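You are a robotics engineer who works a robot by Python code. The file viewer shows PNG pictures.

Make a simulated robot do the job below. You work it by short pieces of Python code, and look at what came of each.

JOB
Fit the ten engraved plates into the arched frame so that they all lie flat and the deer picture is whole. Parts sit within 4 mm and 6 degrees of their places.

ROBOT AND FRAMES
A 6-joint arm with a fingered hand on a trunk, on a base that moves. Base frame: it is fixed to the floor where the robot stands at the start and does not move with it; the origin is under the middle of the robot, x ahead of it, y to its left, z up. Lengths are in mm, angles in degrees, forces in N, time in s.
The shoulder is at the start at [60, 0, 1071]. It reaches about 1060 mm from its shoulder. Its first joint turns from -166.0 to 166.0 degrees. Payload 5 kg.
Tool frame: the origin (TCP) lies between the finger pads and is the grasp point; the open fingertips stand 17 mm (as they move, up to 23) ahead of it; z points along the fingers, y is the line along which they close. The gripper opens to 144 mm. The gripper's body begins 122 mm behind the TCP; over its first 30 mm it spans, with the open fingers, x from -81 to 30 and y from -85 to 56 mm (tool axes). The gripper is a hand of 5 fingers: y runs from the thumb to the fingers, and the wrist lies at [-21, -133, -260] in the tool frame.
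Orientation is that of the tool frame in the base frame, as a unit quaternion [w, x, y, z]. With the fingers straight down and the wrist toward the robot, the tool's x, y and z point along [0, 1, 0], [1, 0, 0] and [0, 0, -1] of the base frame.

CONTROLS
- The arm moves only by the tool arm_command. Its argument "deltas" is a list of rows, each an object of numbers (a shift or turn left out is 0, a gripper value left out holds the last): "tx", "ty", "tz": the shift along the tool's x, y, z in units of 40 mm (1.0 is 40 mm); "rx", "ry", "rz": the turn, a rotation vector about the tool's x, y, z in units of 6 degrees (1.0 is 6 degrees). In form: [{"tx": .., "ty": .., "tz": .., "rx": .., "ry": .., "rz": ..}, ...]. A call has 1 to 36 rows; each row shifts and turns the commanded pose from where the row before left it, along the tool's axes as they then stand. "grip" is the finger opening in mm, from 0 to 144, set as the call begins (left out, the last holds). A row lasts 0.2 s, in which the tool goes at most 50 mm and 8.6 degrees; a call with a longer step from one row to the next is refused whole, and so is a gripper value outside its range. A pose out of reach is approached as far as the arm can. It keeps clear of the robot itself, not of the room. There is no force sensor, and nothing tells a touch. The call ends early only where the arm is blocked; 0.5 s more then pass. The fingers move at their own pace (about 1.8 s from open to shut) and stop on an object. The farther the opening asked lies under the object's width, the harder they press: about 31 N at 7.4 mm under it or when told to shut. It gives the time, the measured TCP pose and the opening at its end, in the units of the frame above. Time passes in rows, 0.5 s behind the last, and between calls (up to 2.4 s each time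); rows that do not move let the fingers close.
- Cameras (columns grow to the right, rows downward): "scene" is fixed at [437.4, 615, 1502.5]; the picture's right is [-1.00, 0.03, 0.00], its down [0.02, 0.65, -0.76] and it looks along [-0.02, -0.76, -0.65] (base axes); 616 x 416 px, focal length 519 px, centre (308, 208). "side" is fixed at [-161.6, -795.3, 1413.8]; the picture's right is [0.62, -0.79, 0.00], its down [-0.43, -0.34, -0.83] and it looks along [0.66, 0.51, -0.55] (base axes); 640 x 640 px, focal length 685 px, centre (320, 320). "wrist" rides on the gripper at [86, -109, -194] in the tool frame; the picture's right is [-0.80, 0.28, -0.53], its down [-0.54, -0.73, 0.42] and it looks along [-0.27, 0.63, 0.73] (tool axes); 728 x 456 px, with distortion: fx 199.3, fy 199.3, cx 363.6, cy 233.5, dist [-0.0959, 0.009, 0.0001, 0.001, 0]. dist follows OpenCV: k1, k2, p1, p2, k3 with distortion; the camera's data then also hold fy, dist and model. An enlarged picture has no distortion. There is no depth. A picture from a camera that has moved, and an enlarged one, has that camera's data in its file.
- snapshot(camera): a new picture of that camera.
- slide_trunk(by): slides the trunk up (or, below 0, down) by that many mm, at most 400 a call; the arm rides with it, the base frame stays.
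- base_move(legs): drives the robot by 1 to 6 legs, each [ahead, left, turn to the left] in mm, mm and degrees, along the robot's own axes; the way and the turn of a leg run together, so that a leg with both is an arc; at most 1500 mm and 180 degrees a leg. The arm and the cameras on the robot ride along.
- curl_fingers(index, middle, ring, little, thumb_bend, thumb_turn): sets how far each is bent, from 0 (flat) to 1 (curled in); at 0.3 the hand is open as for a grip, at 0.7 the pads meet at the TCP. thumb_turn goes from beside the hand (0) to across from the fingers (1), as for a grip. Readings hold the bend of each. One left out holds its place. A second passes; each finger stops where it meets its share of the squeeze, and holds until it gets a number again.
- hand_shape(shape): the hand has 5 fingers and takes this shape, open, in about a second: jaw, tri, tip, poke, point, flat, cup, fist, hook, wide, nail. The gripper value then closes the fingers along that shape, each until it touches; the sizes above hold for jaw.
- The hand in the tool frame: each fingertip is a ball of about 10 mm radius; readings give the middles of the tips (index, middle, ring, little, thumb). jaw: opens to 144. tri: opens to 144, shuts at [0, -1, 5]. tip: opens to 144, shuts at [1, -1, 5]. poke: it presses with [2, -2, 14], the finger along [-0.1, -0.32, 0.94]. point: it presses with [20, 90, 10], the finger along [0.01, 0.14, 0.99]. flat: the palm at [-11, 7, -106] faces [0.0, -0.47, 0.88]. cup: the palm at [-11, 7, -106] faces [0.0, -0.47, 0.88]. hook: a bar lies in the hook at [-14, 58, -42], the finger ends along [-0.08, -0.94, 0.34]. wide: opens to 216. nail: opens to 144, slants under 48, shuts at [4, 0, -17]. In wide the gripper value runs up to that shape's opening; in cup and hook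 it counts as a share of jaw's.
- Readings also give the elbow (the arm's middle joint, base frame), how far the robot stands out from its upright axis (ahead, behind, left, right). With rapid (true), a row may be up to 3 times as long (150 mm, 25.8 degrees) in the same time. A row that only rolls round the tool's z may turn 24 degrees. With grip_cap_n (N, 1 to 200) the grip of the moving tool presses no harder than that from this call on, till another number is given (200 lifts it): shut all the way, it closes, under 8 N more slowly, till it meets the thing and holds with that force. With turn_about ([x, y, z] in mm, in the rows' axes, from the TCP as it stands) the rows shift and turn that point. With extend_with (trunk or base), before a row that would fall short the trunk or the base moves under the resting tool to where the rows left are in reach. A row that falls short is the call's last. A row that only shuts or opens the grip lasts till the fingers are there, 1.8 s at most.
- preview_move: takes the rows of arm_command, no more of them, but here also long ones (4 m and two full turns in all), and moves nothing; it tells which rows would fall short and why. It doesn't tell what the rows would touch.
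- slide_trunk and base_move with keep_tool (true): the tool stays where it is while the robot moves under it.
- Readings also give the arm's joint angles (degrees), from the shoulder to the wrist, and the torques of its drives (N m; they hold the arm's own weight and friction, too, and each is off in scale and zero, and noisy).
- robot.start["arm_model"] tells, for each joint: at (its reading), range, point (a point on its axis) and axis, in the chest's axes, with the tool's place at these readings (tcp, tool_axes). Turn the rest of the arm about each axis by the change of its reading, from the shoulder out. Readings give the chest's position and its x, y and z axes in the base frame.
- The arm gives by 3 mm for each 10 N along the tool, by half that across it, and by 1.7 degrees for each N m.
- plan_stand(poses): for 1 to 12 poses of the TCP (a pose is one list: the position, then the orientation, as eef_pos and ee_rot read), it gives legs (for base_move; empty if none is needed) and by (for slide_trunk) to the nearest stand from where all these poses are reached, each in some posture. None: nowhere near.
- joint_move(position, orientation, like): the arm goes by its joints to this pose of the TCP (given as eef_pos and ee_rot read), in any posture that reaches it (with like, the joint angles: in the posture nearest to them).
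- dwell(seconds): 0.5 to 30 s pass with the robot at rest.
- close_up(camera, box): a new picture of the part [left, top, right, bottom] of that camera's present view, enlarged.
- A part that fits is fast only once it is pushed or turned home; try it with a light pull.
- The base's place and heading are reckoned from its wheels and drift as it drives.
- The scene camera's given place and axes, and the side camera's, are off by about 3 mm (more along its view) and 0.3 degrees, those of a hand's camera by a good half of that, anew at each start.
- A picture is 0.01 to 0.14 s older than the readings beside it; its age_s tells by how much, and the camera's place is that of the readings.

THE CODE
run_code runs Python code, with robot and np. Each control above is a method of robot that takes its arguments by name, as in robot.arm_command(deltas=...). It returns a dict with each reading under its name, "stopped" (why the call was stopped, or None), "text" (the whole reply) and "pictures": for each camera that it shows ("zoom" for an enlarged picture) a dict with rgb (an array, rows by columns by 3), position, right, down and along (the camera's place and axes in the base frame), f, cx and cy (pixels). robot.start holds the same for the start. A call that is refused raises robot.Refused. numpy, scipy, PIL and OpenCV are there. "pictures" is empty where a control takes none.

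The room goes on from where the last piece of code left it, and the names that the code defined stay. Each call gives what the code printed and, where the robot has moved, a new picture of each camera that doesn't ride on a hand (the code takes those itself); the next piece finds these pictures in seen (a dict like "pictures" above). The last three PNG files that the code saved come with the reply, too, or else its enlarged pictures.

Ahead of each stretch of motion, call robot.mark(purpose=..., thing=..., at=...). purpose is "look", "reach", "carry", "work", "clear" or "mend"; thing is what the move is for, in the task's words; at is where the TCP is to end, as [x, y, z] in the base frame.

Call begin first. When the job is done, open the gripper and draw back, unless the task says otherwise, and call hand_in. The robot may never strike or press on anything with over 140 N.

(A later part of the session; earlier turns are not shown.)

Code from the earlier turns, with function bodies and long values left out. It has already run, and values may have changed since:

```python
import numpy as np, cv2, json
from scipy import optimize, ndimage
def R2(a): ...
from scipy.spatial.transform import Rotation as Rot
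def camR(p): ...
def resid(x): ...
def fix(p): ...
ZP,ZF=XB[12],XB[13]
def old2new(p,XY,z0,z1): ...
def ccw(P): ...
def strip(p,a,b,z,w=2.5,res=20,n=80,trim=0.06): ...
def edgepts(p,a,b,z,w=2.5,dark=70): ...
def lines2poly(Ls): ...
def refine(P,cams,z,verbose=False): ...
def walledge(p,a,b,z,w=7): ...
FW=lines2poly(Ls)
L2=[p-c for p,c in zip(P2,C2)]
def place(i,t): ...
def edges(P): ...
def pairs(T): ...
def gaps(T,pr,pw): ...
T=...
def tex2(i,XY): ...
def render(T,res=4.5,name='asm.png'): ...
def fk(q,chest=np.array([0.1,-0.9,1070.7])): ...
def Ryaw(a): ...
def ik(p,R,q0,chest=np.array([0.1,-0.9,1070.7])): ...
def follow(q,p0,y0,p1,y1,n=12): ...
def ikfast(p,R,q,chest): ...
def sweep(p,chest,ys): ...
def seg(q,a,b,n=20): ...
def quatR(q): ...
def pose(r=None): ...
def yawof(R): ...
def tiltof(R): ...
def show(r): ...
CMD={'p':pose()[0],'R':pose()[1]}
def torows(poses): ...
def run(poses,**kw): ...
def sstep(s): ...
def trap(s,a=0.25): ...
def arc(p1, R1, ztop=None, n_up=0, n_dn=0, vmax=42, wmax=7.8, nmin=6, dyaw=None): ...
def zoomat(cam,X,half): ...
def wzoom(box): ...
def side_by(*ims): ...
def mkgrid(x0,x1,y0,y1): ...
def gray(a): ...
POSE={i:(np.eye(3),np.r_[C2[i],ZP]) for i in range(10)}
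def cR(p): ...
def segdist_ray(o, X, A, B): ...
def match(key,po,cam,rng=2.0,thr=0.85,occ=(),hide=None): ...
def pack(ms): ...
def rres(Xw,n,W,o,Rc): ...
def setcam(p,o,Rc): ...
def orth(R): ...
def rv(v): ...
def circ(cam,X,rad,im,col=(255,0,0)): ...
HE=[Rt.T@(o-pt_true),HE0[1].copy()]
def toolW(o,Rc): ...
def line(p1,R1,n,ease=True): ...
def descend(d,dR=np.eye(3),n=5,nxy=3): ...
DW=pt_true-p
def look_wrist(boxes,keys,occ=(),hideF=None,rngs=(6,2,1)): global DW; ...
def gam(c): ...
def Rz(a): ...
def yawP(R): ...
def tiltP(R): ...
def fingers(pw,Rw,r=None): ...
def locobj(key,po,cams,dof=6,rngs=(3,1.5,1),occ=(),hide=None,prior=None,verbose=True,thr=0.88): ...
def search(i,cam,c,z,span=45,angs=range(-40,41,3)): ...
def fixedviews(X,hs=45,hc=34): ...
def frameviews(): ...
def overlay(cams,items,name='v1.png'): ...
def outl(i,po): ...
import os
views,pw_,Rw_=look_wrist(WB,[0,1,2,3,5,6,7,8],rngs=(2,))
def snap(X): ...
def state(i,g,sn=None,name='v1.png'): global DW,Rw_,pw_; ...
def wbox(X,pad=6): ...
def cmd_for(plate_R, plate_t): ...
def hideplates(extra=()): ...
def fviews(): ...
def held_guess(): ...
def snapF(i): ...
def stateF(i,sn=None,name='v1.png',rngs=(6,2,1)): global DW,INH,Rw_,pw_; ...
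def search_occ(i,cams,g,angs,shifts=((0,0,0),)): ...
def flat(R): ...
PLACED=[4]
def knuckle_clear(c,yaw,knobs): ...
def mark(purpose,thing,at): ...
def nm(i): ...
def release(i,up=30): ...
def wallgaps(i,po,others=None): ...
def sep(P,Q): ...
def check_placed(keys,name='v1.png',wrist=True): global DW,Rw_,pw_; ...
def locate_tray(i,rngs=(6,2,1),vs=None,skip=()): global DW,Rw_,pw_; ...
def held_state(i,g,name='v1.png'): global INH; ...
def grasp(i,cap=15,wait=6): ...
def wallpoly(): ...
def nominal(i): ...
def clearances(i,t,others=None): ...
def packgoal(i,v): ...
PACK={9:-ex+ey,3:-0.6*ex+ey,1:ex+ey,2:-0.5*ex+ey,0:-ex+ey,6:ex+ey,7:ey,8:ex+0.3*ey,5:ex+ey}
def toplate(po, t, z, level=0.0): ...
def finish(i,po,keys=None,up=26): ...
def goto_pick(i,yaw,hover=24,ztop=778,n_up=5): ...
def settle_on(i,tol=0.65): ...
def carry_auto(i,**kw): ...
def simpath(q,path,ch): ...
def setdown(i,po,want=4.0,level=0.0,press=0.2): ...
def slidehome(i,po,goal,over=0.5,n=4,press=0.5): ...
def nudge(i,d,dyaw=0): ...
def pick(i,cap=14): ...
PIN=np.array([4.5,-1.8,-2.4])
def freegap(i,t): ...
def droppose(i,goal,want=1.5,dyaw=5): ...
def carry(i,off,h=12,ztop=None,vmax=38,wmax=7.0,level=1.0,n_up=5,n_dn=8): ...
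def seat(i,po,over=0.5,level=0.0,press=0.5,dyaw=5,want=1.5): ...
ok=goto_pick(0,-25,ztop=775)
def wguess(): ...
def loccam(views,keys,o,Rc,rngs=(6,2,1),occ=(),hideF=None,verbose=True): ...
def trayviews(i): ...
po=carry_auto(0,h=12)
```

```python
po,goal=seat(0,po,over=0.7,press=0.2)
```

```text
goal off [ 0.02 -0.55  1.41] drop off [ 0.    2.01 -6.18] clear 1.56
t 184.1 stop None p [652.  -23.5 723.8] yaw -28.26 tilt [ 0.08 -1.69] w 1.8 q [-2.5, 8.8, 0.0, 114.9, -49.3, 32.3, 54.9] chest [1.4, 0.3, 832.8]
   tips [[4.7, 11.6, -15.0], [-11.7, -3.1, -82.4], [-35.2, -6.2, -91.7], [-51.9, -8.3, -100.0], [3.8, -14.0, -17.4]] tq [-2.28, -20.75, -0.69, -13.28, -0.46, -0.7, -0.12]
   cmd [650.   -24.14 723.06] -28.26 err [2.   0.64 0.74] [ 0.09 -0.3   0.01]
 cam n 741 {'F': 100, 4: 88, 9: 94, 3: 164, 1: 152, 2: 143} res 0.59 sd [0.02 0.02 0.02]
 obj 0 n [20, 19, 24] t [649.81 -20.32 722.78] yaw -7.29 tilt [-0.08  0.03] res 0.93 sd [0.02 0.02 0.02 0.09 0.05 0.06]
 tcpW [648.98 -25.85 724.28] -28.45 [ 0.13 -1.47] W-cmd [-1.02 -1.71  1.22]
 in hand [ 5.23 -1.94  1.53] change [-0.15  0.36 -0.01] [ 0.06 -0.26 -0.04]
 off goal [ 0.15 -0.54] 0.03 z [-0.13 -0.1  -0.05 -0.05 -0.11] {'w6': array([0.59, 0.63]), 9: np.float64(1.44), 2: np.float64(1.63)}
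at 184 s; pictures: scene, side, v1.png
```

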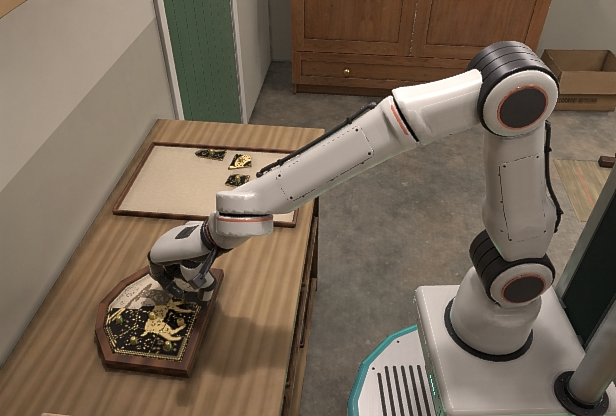

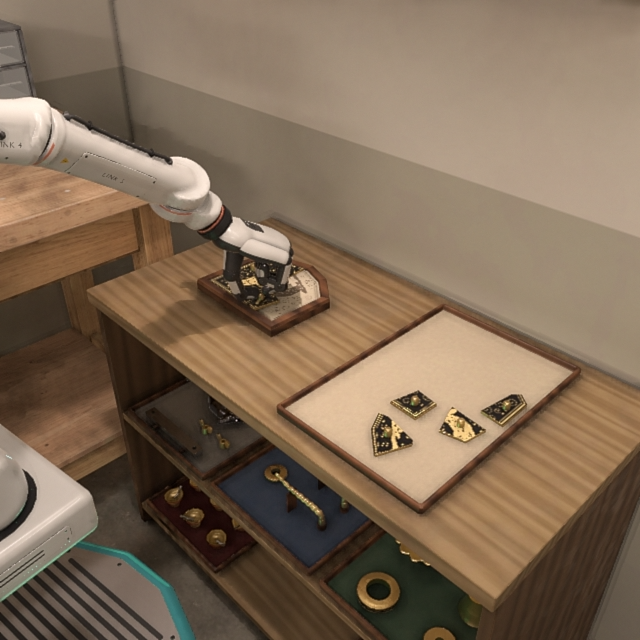

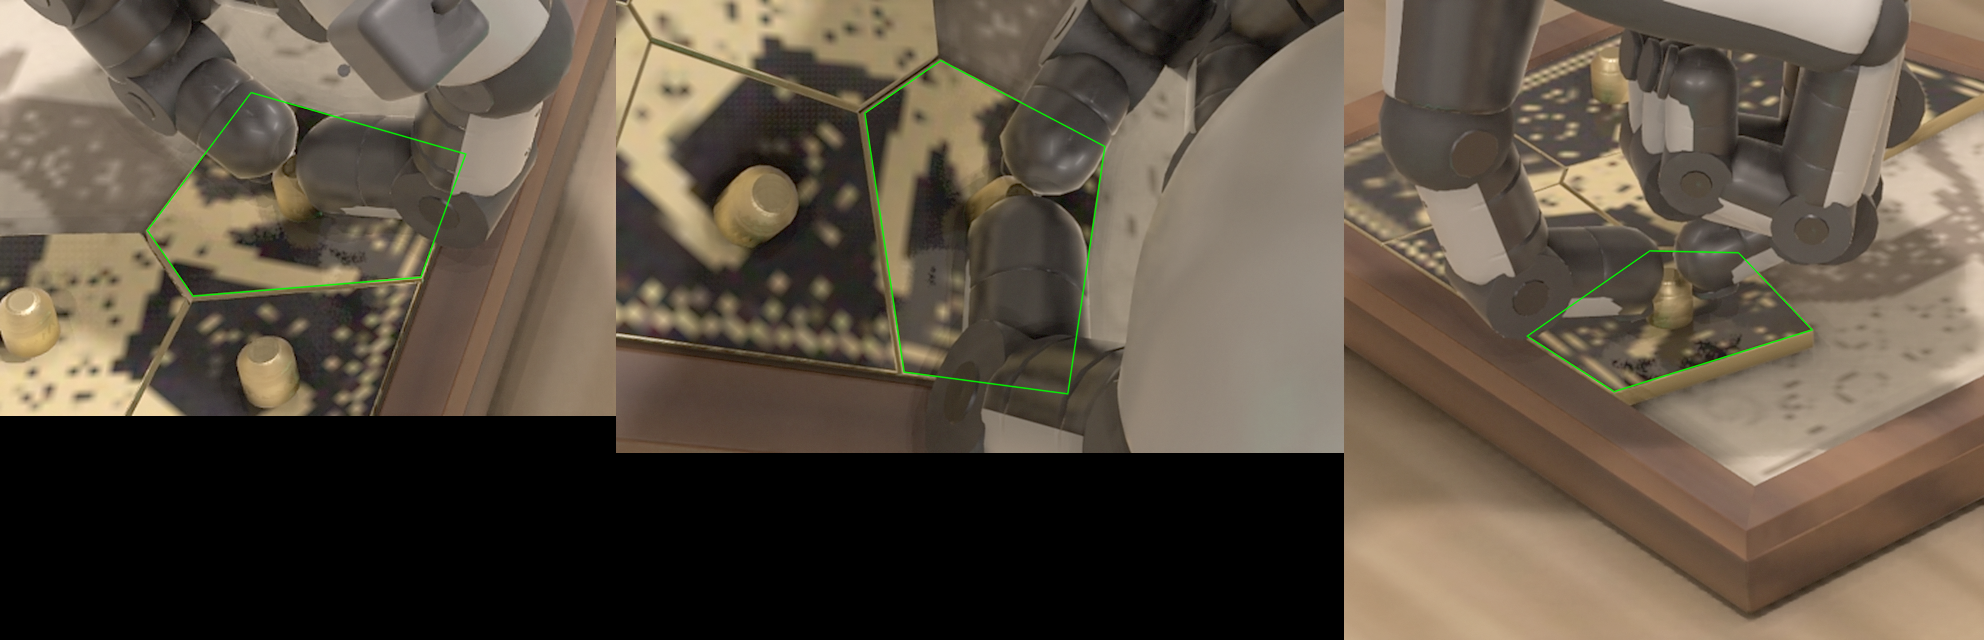

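```python
po=nudge(0,[0.1,1.3,0.3])
finish(0,po)
```

```text
t 184.8 stop None p [651.1 -21.8 724.2] yaw -28.26 tilt [ 0.17 -1.63] w 1.2 q [-2.6, 8.8, 0.0, 114.8, -49.3, 32.5, 54.9] chest [1.6, 0.2, 832.7]
   tips [[4.7, 11.6, -15.0], [-11.7, -3.1, -82.4], [-35.2, -6.2, -91.7], [-51.9, -8.3, -100.0], [3.8, -14.0, -17.4]] tq [-3.72, -21.08, -0.46, -13.24, -0.28, -0.84, -0.01]
   cmd [650.1  -22.84 723.36] -28.26 err [1.   1.04 0.84] [ 0.18 -0.24  0.01]
 cam n 744 {'F': 102, 4: 88, 9: 94, 3: 165, 1: 151, 2: 144} res 0.88 sd [0.02 0.02 0.03]
 obj 0 n [20, 19, 24] t [649.86 -19.41 722.9 ] yaw -7.41 tilt [-0.25  0.  ] res 0.89 sd [0.02 0.02 0.01 0.08 0.05 0.05]
 tcpW [648.75 -24.77 724.64] -28.46 [ 0.19 -1.35] W-cmd [-1.35 -1.93  1.28]
 in hand [ 5.22 -1.61  1.79] change [-0.01  0.34  0.25] [-0.25 -0.13  0.11]
 off nominal [-0.34  1.78] -0.08 z [-0.07 -0.06  0.09  0.18  0.01] {'w6': array([0.5 , 0.53]), 9: np.float64(0.48), 2: np.float64(1.1)}
t 186.9 stop None p [650.5 -22.4 749.2] yaw -28.26 tilt [ 0.17 -1.63] w 22.7 q [-2.7, 6.9, 0.0, 113.3, -46.4, 35.5, 49.7] chest [1.3, 0.4, 832.7]
   tips [[2.8, 21.7, -14.6], [-11.8, -5.9, -67.6], [-34.1, -10.4, -79.4], [-52.2, -12.6, -88.2], [3.2, -23.0, -17.5]] tq [0.07, -21.23, -0.75, -15.97, -1.0, -1.22, -0.04]
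   cmd [650.1  -22.84 749.36] -28.26 err [ 0.4   0.44 -0.16] [ 0.18 -0.24  0.01]
 obj F n [75, 52] t [  0.01   0.21 717.86] yaw -0.02 tilt [-0.  0.] res 0.43 sd [0.01 0.01 0.01]
 obj 4 n [21, 61] t [664.26  79.16 722.87] yaw -119.56 tilt [0.06 0.02] res 0.41 sd [0.01 0.01 0.01 0.03 0.03 0.02]
    off nominal [-0.41  0.88] 0.00 corner z [-0.03 -0.03  0.02  0.05  0.  ]
 obj 9 n [25, 48] t [649.53  30.13 722.86] yaw 56.35 tilt [-0.03  0.01] res 0.74 sd [0.01 0.01 0.01 0.03 0.03 0.02]
    off nominal [-0.43  1.31] 0.13 corner z [-0.01  0.02  0.01 -0.01]
 obj 3 n [29, 70] t [725.91  68.03 722.88] yaw 133.71 tilt [0.04 0.05] res 0.41 sd [0.01 0.01 0.01 0.02 0.02 0.01]
    off nominal [-0.82  0.94] -0.01 corner z [ 0.04 -0.01 -0.02  0.01  0.07]
 obj 1 n [5, 64] t [762.77  21.11 722.91] yaw 107.95 tilt [ 0.06 -0.02] res 0.23 sd [0.01 0.02 0.02 0.02 0.03 0.02]
    off nominal [-0.1   1.91] 0.27 corner z [0.05 0.01 0.03 0.08 0.1 ]
 obj 2 n [19, 57] t [703.76  15.27 722.88] yaw -161.77 tilt [-0.02  0.02] res 0.56 sd [0.01 0.01 0.01 0.03 0.03 0.02]
    off nominal [0.05 1.1 ] 0.02 corner z [0.03 0.02 0.01 0.   0.01 0.01 0.03]
 obj 0 n [48, 43] t [649.88 -19.39 722.88] yaw -7.28 tilt [0.01 0.03] res 0.78 sd [0.01 0.01 0.01 0.03 0.02 0.02]
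    off nominal [-0.33  1.82] 0.04 corner z [ 0.01  0.04  0.04  0.01 -0.  ]
    gaps 4 {'w5': array([0.36, 0.37]), 'w6': array([0.55, 0.56]), 9: np.float64(0.8), 3: np.float64(0.82), 2: np.float64(1.06)}
    gaps 9 {'w6': array([0.46, 0.54]), 4: np.float64(0.8), 2: np.float64(1.8), 0: np.float64(0.7)}
    gaps 3 {'w4': array([1.4 , 1.42]), 'w5': array([0.33, 0.33]), 4: np.float64(0.82), 1: np.float64(0.82), 2: np.float64(0.77)}
    gaps 1 {'w3': array([0.82, 1.11]), 'w4': array([0.36, 0.5 ]), 3: np.float64(0.82), 2: np.float64(1.15)}
    gaps 2 {4: np.float64(1.06), 9: np.float64(1.8), 3: np.float64(0.77), 1: np.float64(1.15), 0: np.float64(1.04)}
    gaps 0 {'w6': array([0.5 , 0.55]), 9: np.float64(0.7), 2: np.float64(1.04)}
at 187 s; pictures: scene, side, v1.png
```

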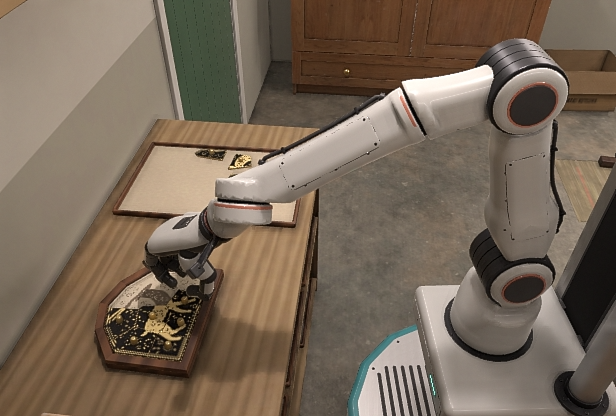

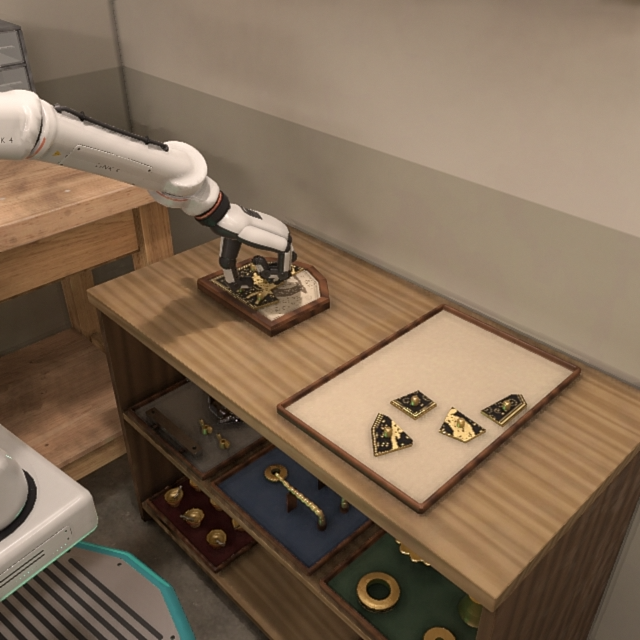

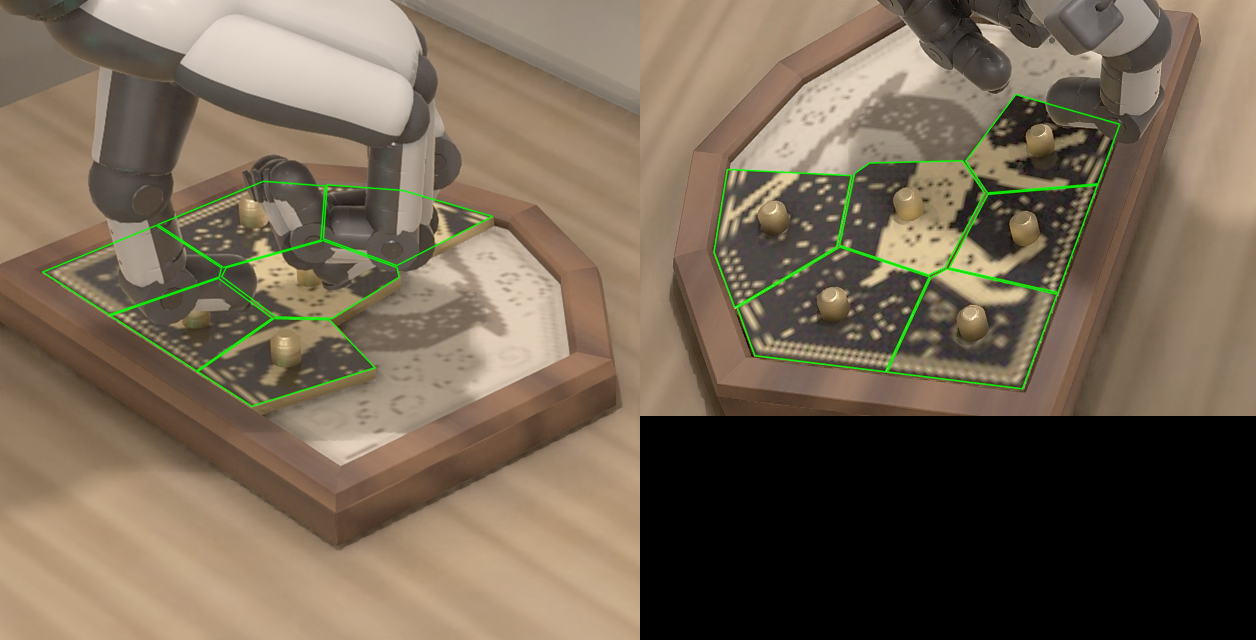

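```python
GP,GW=0.78,0.36;WC=np.array([-2.2,0.2,0.0])
ok=goto_pick(6,57,ztop=775)
if ok and np.linalg.norm((Rw_.T@(POSE[6][1]-pw_))[:2]-PIN[:2])<5: po=pick(6)
```

```text
22 every row is in reach
t 192.5 stop None p [ 501.6 -411.6  732.3] yaw 57.01 tilt [-0.07 -0.22] w 22.7 q [54.2, 39.9, 0.0, 67.4, 0.2, 106.9, -151.2] chest [0.4, -1.4, 831.9]
   tips [[2.8, 21.7, -14.6], [-11.8, -5.9, -67.6], [-34.1, -10.4, -79.4], [-52.2, -12.6, -88.2], [3.2, -23.0, -17.5]] tq [-0.67, -32.87, -0.86, -13.79, 2.12, 1.67, -0.01]
   cmd [ 499.95 -414.31  733.49] 57.00 err [ 1.65  2.71 -1.19] [-0.07 -0.22  0.01]
 obj 6 n [47, 55] t [ 493.   -413.18  711.89] yaw -0.02 tilt [-0.  0.] res 0.65 sd [0.01 0.01 0.02]
  moved by [ 0.   -0.01  0.  ]
 cam n 549 {6: 51, 7: 25, 8: 80, 'F': 95, 4: 49, 9: 39, 3: 52, 1: 57, 2: 52, 0: 49} res 0.83 sd [0.01 0.01 0.01]
 tcpW [ 499.89 -413.31  732.85] 56.85 [-0.21 -0.08] W-cmd [-0.06  1.   -0.64]
  foot in tool [ 5.91 -3.62 20.95]
t 194.0 stop None p [ 498.2 -413.7  710. ] yaw 57.01 tilt [-0.07 -0.22] w 22.7 q [54.5, 40.6, 0.0, 69.7, 1.7, 103.8, -151.6] chest [0.4, -1.4, 831.9]
   tips [[2.8, 21.7, -14.6], [-11.8, -5.9, -67.6], [-34.1, -10.4, -79.4], [-52.2, -12.6, -88.2], [3.2, -23.0, -17.5]] tq [-0.16, -32.85, -0.38, -12.76, 2.32, 1.63, -0.05]
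   cmd [ 497.81 -415.14  710.15] 57.00 err [ 0.39  1.44 -0.15] [-0.07 -0.22  0.01]
 cam n 163 {6: 36, 7: 33, 8: 82, 'F': 11, 0: 1} res 0.44 sd [0.01 0.01 0.03]
 tcpW [ 496.06 -413.56  709.74] 56.86 [-0.24 -0.12] W-cmd [-1.75  1.59 -0.41]
  foot in tool [ 2.76 -1.36 -2.16]
t 194.7 stop None p [ 499.3 -413.8  708.1] yaw 57.01 tilt [-0.07 -0.22] w 22.7 q [54.4, 40.9, 0.0, 69.3, 1.6, 103.9, -151.5] chest [0.4, -1.4, 832.0]
   tips [[2.8, 21.7, -14.6], [-11.8, -5.9, -67.6], [-34.1, -10.4, -79.4], [-52.2, -12.6, -88.2], [3.2, -23.0, -17.5]] tq [-0.36, -32.36, -0.63, -12.88, 2.22, 1.65, 0.04]
   cmd [ 499.12 -415.69  709.99] 57.00 err [ 0.18  1.89 -1.89] [-0.07 -0.22  0.01]
 cam n 531 {6: 40, 7: 30, 8: 79, 'F': 93, 4: 45, 9: 37, 3: 49, 1: 57, 2: 52, 0: 49} res 1.14 sd [0.02 0.02 0.02]
 tcpW [ 497.34 -414.46  709.64] 56.86 [-0.24 -0.05] W-cmd [-1.78  1.23 -0.34]
  foot in tool [ 4.32 -1.31 -2.26]
t 197.1 stop None p [ 499.8 -414.3  709.9] yaw 57.01 tilt [-0.07 -0.22] w 4.5 q [54.4, 40.8, 0.0, 69.2, 1.6, 104.0, -151.5] chest [0.4, -1.4, 832.0]
   tips [[4.4, 11.0, -15.4], [-11.5, -3.1, -81.4], [-35.1, -7.4, -90.9], [-52.7, -8.3, -98.9], [3.3, -15.1, -17.5]] tq [0.61, -30.41, -0.35, -12.43, 1.49, 1.48, -0.05]
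   cmd [ 499.12 -415.69  709.99] 57.00 err [ 0.68  1.39 -0.09] [-0.07 -0.22  0.01]
 cam n 115 {7: 35, 8: 79, 1: 1} res 0.60 sd [0.05 0.07 0.14]
 tcpW [ 497.5  -414.24  711.01] 56.86 [-0.2  -0.08] W-cmd [-1.62  1.44  1.02]
 obj 6 n [28, 25, 24] t [ 492.22 -413.48  711.88] yaw -0.01 tilt [0.05 0.02] res 0.46 sd [0.01 0.01 0.02 0.06 0.04 0.03]
  in hand [ 4.83 -2.25 -0.89] yaw rel -56.86
t 199.2 stop None p [ 498.3 -413.7  736.8] yaw 57.01 tilt [-0.07 -0.22] w 2.6 q [54.4, 39.5, 0.0, 67.5, -0.1, 107.4, -151.4] chest [0.4, -1.5, 831.9]
   tips [[5.3, 11.5, -15.1], [-12.1, -2.9, -84.3], [-36.1, -6.6, -92.4], [-53.3, -8.4, -101.1], [3.3, -15.1, -17.5]] tq [-0.62, -32.36, -0.42, -14.05, 2.49, 1.96, 0.02]
   cmd [ 499.12 -415.69  736.99] 57.00 err [-0.82  1.99 -0.19] [-0.07 -0.22  0.01]
 cam n 113 {5: 3, 7: 27, 8: 82, 1: 1} res 0.58 sd [0.05 0.09 0.17]
 tcpW [ 497.16 -413.84  737.41] 56.86 [-0.22 -0.13] W-cmd [-1.96  1.85  0.43]
 obj 6 n [30, 25, 25] t [ 491.41 -412.92  736.05] yaw 1.38 tilt [-2.71  1.27] res 0.51 sd [0.01 0.01 0.02 0.05 0.04 0.03]
  in hand [ 5.32 -2.38  1.34] yaw rel -55.48
at 199 s; pictures: scene, side, v1.png, v2.png
```

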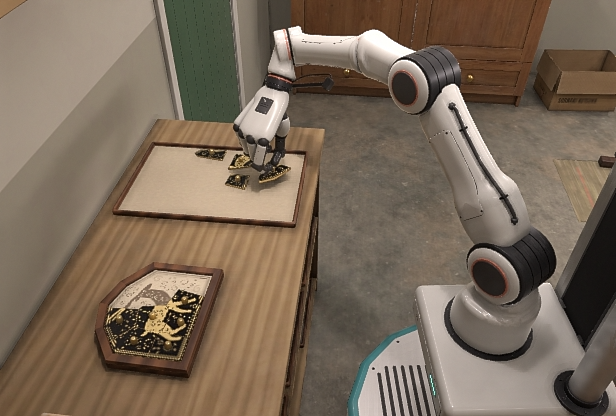

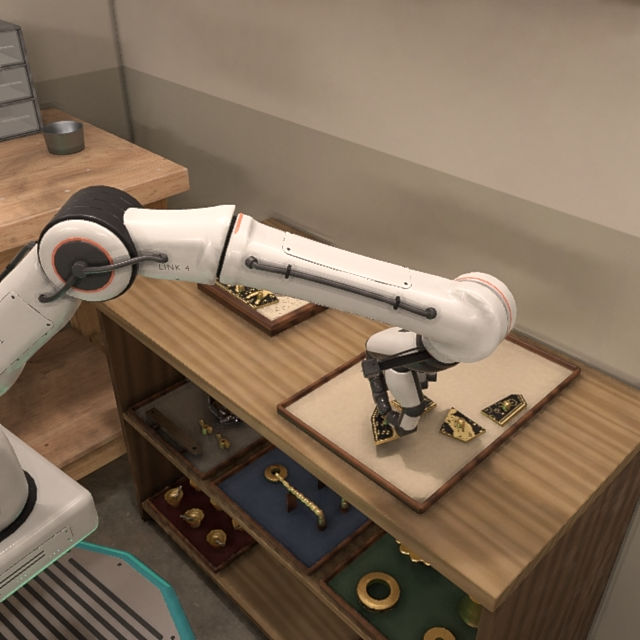

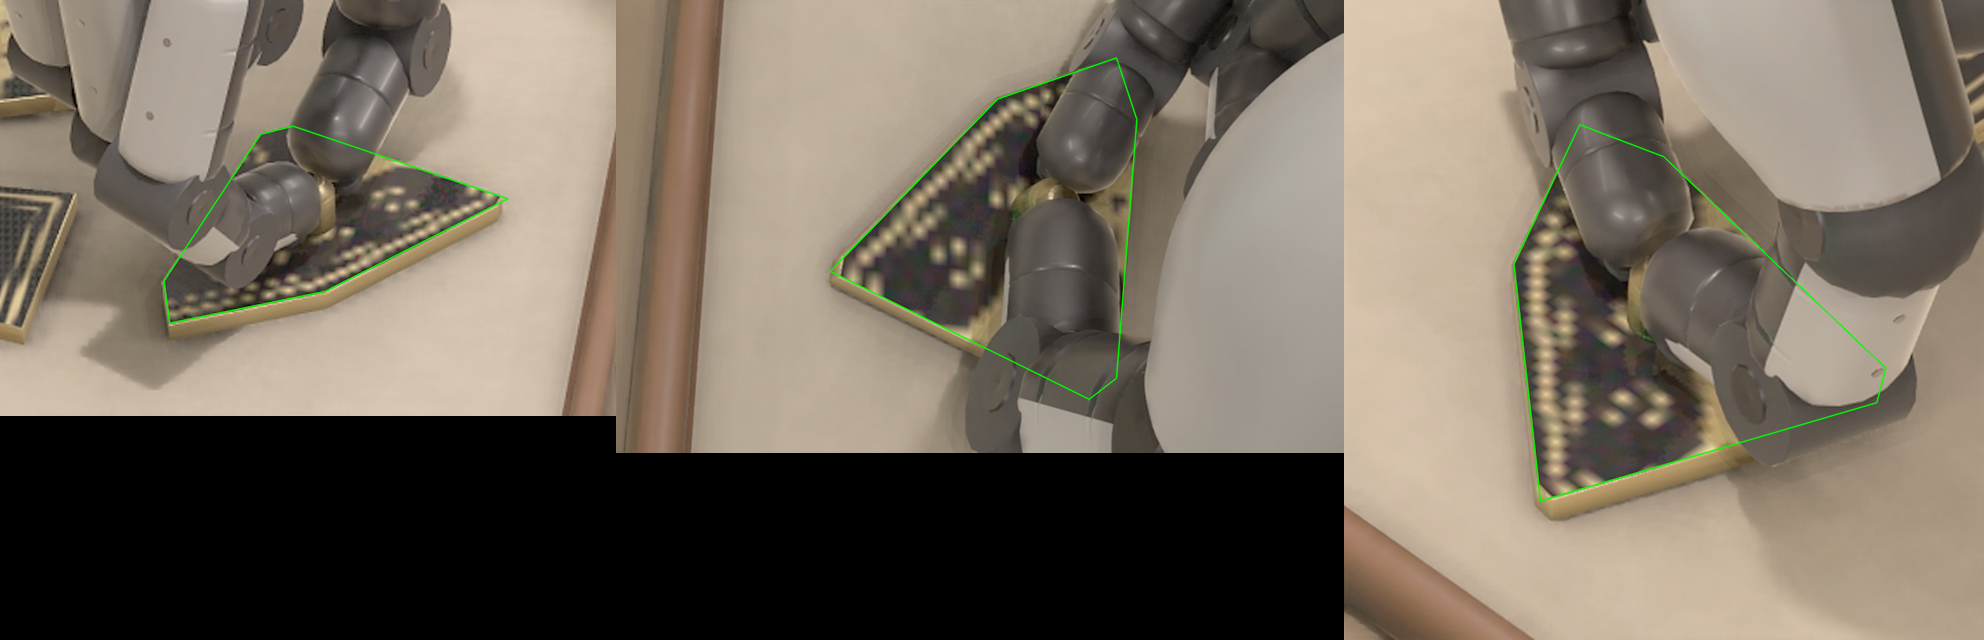

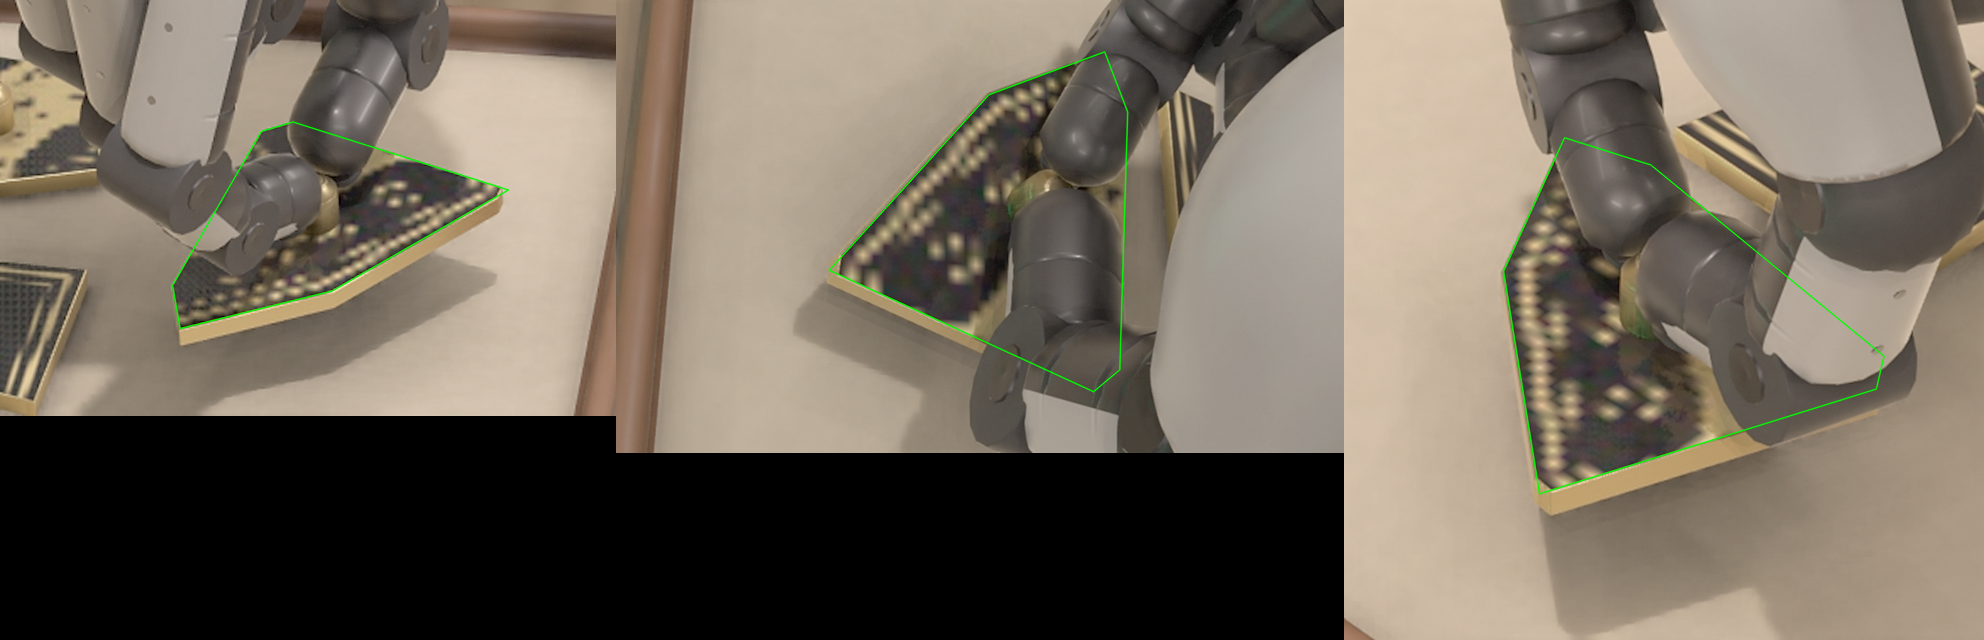

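```python
EW=list(edges(FW));P=place(6,T[6]);print([(EW[3][1]-p)@EW[3][3] for p in P])
def cut(P,c,m,off):
    out=[];g=(c-P)@m-off
    for k in range(len(P)):
        a,b=P[k],P[(k+1)%len(P)];ga,gb=g[k],g[(k+1)%len(P)]
        if ga>=0: out.append(a)
        if ga*gb<0: out.append(a+(b-a)*ga/(ga-gb))
    return np.array(out)
L3=list(L2);L3[6]=(cut(P,EW[3][1],EW[3][3],1.14)-T[6,1:])@R2(T[6,0]);print(L3[6])
def freegap(i,t):
    P=L3[i]@R2(t[0]).T+t[1:];g=min(((c-P)@m).min() for l,c,d,m in edges(wallpoly()))-GW
    for j in PLACED:
        if j!=i: g=min(g,sep(P,L3[j]@POSE[j][0][:2,:2].T+POSE[j][1][:2])-GP)
    return g
def packgoal(i,v):
    t0=nominal(i);v=np.array(v)/np.linalg.norm(v);W_=list(edges(wallpoly()))
    def con(x):
        t=t0+x;P=L3[i]@R2(t[0]).T+t[1:]
        return np.r_[clearances(i,t),np.concatenate([(c-P)@m-GW for l,c,d,m in W_])]
    r=optimize.minimize(lambda x:-x[1:]@v+4*x[0]**2+0.05*x[1:]@x[1:],np.zeros(3),constraints=dict(type='ineq',fun=con),bounds=[(-1,1),(-2.6,2.6),(-2.6,2.6)],method='SLSQP')
    return t0+r.x
WCF=np.array([-3.0,-1.3,-0.5])
po=carry_auto(6,h=13,wmax=7.3,n_up=4,n_dn=7)
```

```text
[np.float64(29.394440628748573), np.float64(-1.1156783458310229), np.float64(58.22124070226982), np.float64(64.73539458774547), np.float64(67.23556872535774), np.float64(60.41107896639791)]
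[[ -3.91  27.15]
 [-44.01  -5.01]
 [-45.22  -8.75]
 [  5.19 -38.37]
 [ 13.04 -35.28]
 [ 34.23  22.09]
 [ 32.23  38.1 ]]
goal off [0.03 0.52 2.23] drop [  0.   -18.62 -10.75] 2.03
35 [734.88 -49.7  737.8 ] -99.37687792190397 [-2.99  0.08] every row is in reach
t 207.2 stop None p [736.  -50.3 737.3] yaw -99.08 tilt [-3.33  0.03] w 1.3 q [-8.4, 44.2, 0.0, 60.6, -72.7, 108.2, 78.6] chest [1.8, 0.6, 832.8]
   tips [[4.8, 10.5, -15.4], [-12.1, -2.9, -84.3], [-36.1, -6.6, -92.4], [-53.3, -8.4, -101.1], [3.9, -14.7, -17.6]] tq [-0.39, -35.81, -0.8, -13.76, -2.61, -0.48, 0.08]
   cmd [734.88 -49.7  737.8 ] -99.38 err [ 1.12 -0.6  -0.5 ] [-0.34 -0.03  0.3 ]
 cam n 628 {4: 101, 9: 110, 3: 128, 1: 163, 2: 96, 0: 30} res 0.65 sd [0.02 0.04 0.03]
 obj 6 n [17, 18, 25] t [738.75 -49.84 736.27] yaw -158.96 tilt [-1.6   0.36] res 0.62 sd [0.02 0.01 0.01 0.04 0.05 0.02]
 tcpW [732.44 -51.26 738.03] -99.32 [-3.05  0.05] W-cmd [-2.44 -1.56  0.23]
 in hand [ 5.99 -2.52  1.67] change [ 0.67 -0.14  0.33] [-1.49 -0.51  4.17]
[13.99 12.48 12.58 12.78 14.48 14.83] {2: np.float64(3.37)} from drop [ 1.24 -0.23] -4.02
at 207 s; pictures: scene, side, v1.png
```

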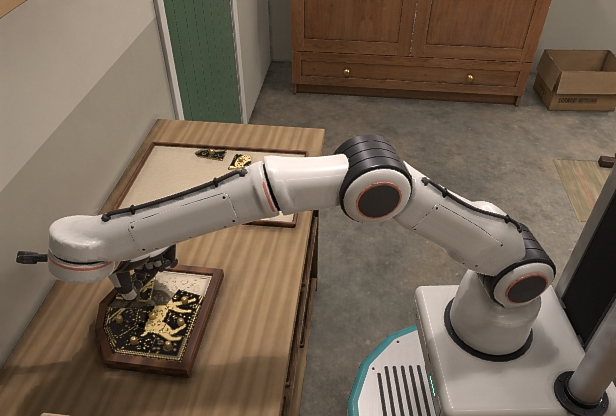

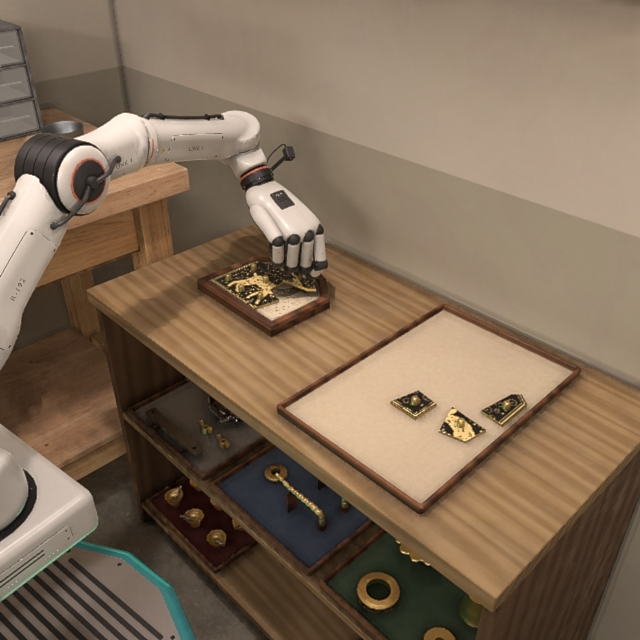

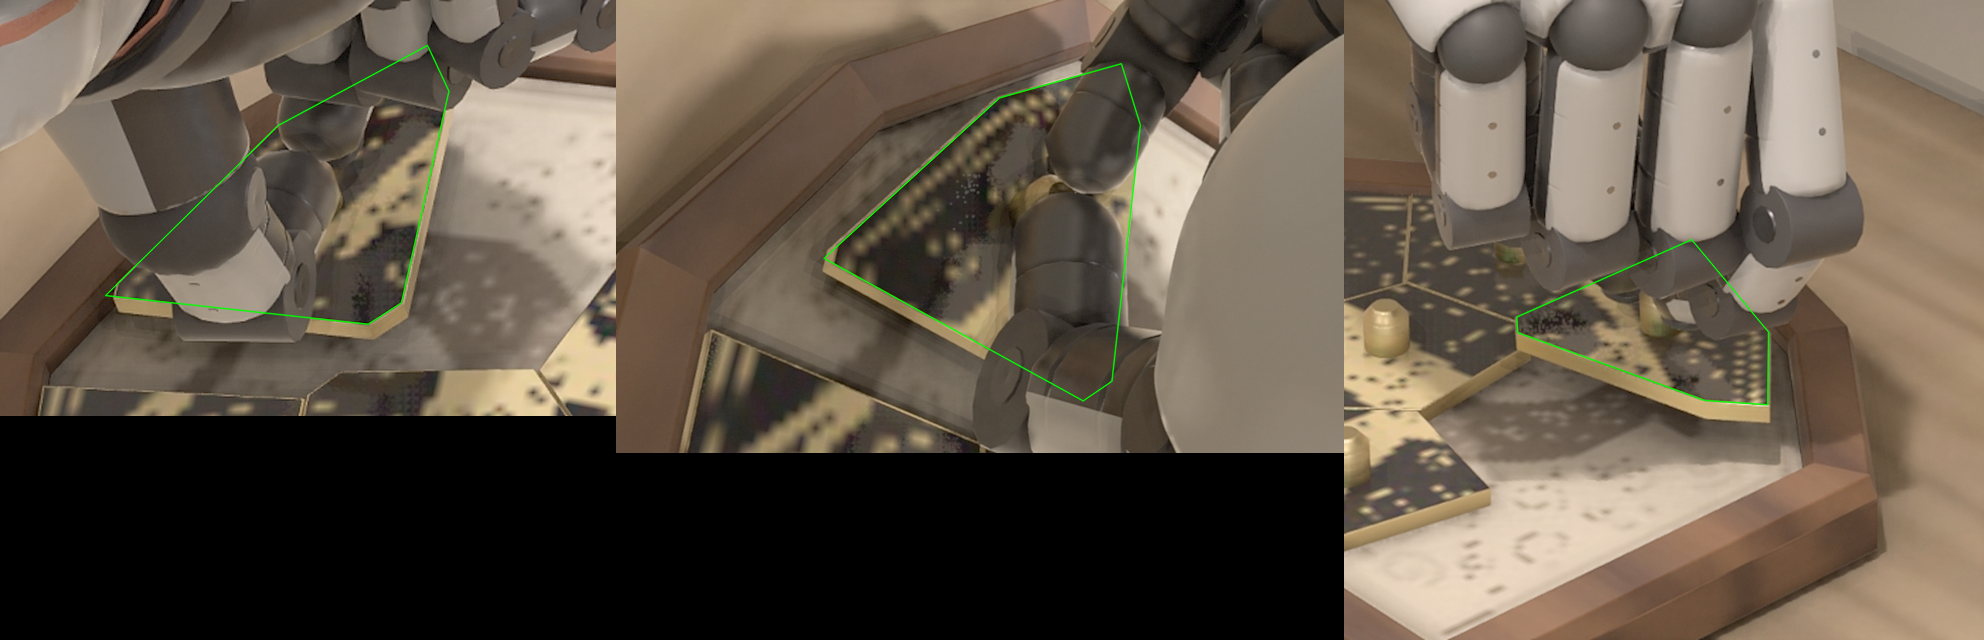

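```python
def setdown(i,po,level=0.0,press=0.5,**kw):
    goal=packgoal(i,PACK[i]);drop,cl=droppose(i,goal,**kw);print(' drop off',drop-goal,'clear %.2f'%cl)
    pd,Rd=toplate(po,drop,ZF+5-press,level);dy=abs((yawof(Rd)-yawof(CMD['R'])+180)%360-180)
    nxy=max(2,int(np.ceil(dy/4.5)));n=nxy+3;p0,R0=CMD['p'],CMD['R'];w=Rot.from_matrix(Rd@R0.T).as_rotvec();path=[]
    for k in range(1,n+1):
        s=float(sstep(k/nxy));sz=float(sstep((k-nxy+2)/5))
        path.append((p0+(pd-p0)*[s,s,sz],Rot.from_rotvec(w*s).as_matrix()@R0))
    mark('carry',nm(i),pd);run(path)
    q=stateF(i,rngs=(3,1))
    if q is not None: print(' off drop',q[1][:2]-drop[1:],'%.2f'%((yawP(q[0])-drop[0]+180)%360-180),'z',outl(i,q)[:,2]-5-ZF,wallgaps(i,q))
    return q,goal
def slidepath(i,start,goal,n):
    # sideways bulge that keeps the most room along the way
    d=goal[1:]-start[1:];nr=np.array([-d[1],d[0]])/np.linalg.norm(d);dy=(goal[0]-start[0]+180)%360-180
    def at(s,b): return np.r_[start[0]+dy*min(1,2*s),start[1:]+d*s+nr*b*4*s*(1-s)]
    sc=lambda b:min(freegap(i,at(s,b))/(1-s) for s in np.arange(0.05,0.96,0.1))
    b=max(np.arange(-4,4.1,0.25),key=lambda b:sc(b)-0.05*abs(b));print(' bulge',b,np.array([freegap(i,at(s,b)) for s in np.arange(0,1.01,0.1)]))
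    return [at(float(np.sin(np.pi/2*sstep(k/n)**0.85)),b) for k in range(1,n+1)]
def slidehome(i,po,goal,over=0.7,press=0.0,extra=(0,0)):
    start=np.r_[yawP(po[0]),po[1][:2]];u=goal[1:]-start[1:];L=np.linalg.norm(u);u/=L;n=3+int(L/7)
    ts=slidepath(i,start,goal,n);path=[]
    for k,t in enumerate(ts):
        w=((k+1)/n)**3;path.append(toplate(po,t+np.r_[0,(over*u+np.array(extra))*w],ZF+5-press))
    mark('carry',nm(i),path[-1][0]);run(path)
    q=stateF(i,rngs=(3,1))
    if q is not None: print(' off goal',q[1][:2]-goal[1:],'%.2f'%((yawP(q[0])-goal[0]+180)%360-180),'z',outl(i,q)[:,2]-5-ZF,wallgaps(i,q))
    return q
po,goal=setdown(6,po)
if po is not None and abs(outl(6,po)[:,2]-5-ZF).max()<1.6: po=slidehome(6,po,goal,extra=(0.2,0.4))
```

```text
drop off [  0.   -18.62 -10.75] clear 2.03
t 208.4 stop None p [734.8 -49.3 724.6] yaw -95.62 tilt [-2.87  0.03] w 1.3 q [-8.3, 42.8, 0.0, 64.7, -70.5, 102.3, 80.0] chest [1.9, 0.7, 832.8]
   tips [[4.8, 10.5, -15.4], [-12.1, -2.9, -84.3], [-36.1, -6.6, -92.4], [-53.3, -8.4, -101.1], [3.9, -14.7, -17.6]] tq [-0.63, -35.45, -0.23, -14.24, -2.61, -0.43, 0.08]
   cmd [733.76 -49.92 723.89] -95.36 err [1.04 0.62 0.71] [ 0.12  0.14 -0.27]
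 cam n 624 {4: 93, 9: 111, 3: 126, 1: 164, 2: 85, 0: 45} res 0.67 sd [0.02 0.03 0.03]
 obj 6 n [18, 20, 32] t [738.29 -49.39 723.76] yaw -155.23 tilt [-1.15  0.53] res 0.69 sd [0.01 0.01 0.01 0.03 0.05 0.03]
 tcpW [732.06 -51.22 725.46] -95.62 [-2.68  0.05] W-cmd [-1.7  -1.3   1.57]
 in hand [ 6.02 -2.51  1.6 ] change [ 0.03  0.01 -0.07] [ 0.08 -0.08 -0.03]
 off drop [0.78 0.22] -0.30 z [ 1.23 -0.    0.44  0.61  1.79  1.99] {}
at 208 s; pictures: scene, side, v1.png
```

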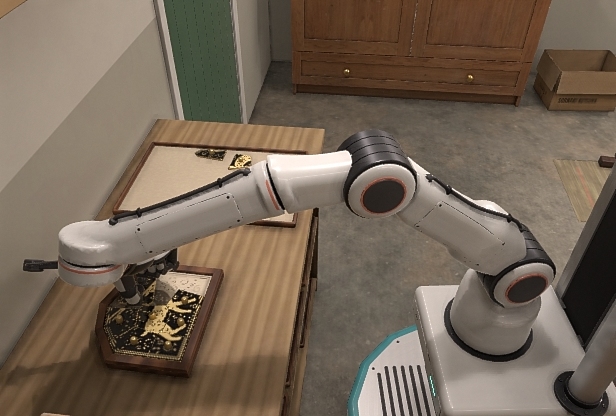

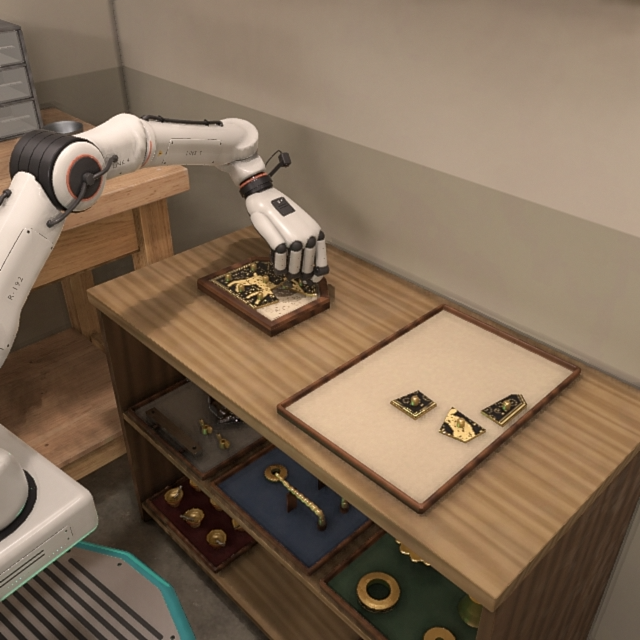

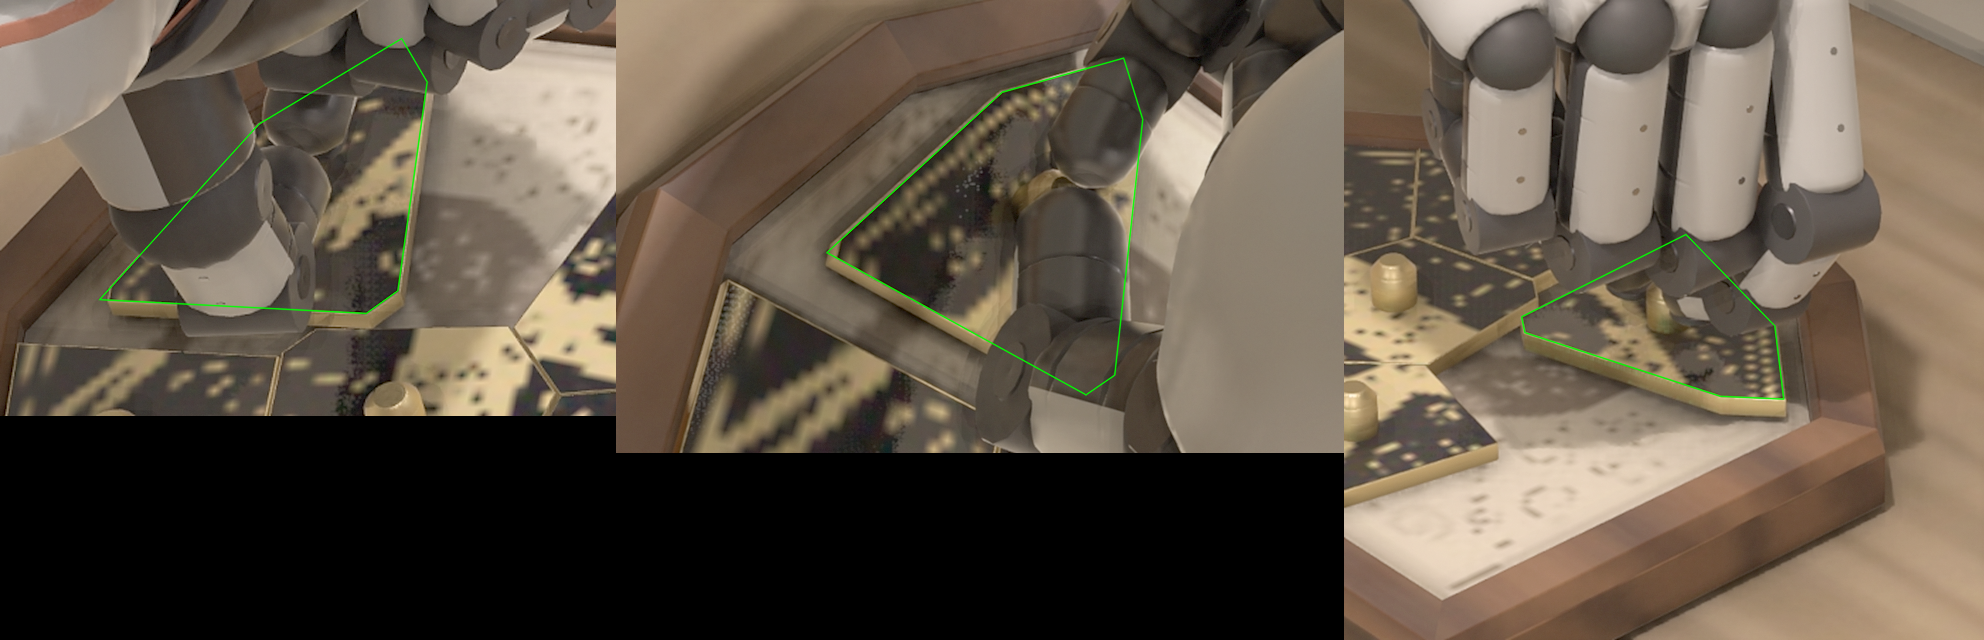

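```python
def slidehome(i,po,goal,over=0.7,press=0.0,extra=(0,0),level=0.0):
    start=np.r_[yawP(po[0]),po[1][:2]];u=goal[1:]-start[1:];L=np.linalg.norm(u);u/=L;n=3+int(L/7)
    ts=slidepath(i,start,goal,n);path=[]
    for k,t in enumerate(ts):
        w=((k+1)/n)**3;path.append(toplate(po,t+np.r_[0,(over*u+np.array(extra))*w],ZF+5-press,level))
    mark('carry',nm(i),path[-1][0]);run(path)
    q=stateF(i,rngs=(3,1))
    if q is not None: print(' off goal',q[1][:2]-goal[1:],'%.2f'%((yawP(q[0])-goal[0]+180)%360-180),'z',outl(i,q)[:,2]-5-ZF,wallgaps(i,q))
    return q
po=slidehome(6,po,goal,over=0.7,extra=(0.2,0.4),level=1.0,press=-0.2)
```

```text
bulge -3.25 [ 3.4   3.38  3.14  2.26  1.46  0.89  0.61  0.59  0.82  0.57 -0.  ]
t 209.7 stop None p [753.6 -37.1 724. ] yaw -94.94 tilt [-1.97 -0.49] w 1.1 q [-8.8, 46.1, 0.0, 58.9, -70.5, 104.2, 77.8] chest [1.9, 0.7, 832.8]
   tips [[5.2, 10.9, -15.1], [-12.1, -2.9, -84.3], [-36.1, -6.6, -92.4], [-53.3, -8.4, -101.1], [3.1, -14.0, -17.2]] tq [-0.97, -34.77, -0.17, -13.94, -2.11, -0.4, -0.02]
   cmd [752.39 -38.7  723.09] -95.08 err [1.21 1.6  0.91] [-0.14  0.18  0.14]
 cam n 599 {4: 90, 9: 112, 3: 126, 1: 146, 2: 78, 0: 47} res 1.25 sd [0.03 0.04 0.04]
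 obj 6 n [1, 13, 31] t [754.11 -40.46 724.87] yaw -153.44 tilt [-0.21  0.03] res 0.87 sd [0.03 0.03 0.01 0.04 0.09 0.03]
 tcpW [746.49 -42.44 724.24] -96.55 [-1.76 -0.16] W-cmd [-5.91 -3.74  1.15]
 in hand [ 7.35 -2.82 -0.67] change [ 1.33 -0.31 -2.27] [ 0.07  0.33 -2.7 ]
 off goal [-2.02 -1.6 ] 1.50 z [2.08 1.89 1.91 1.93 2.15 2.19] {'w1': array([1.48, 2.5 ]), 'w2': array([2.43, 3.89]), 'w3': array([0.9]), 1: np.float64(1.85), 2: np.float64(0.21)}
at 210 s; pictures: scene, side, v1.png
```

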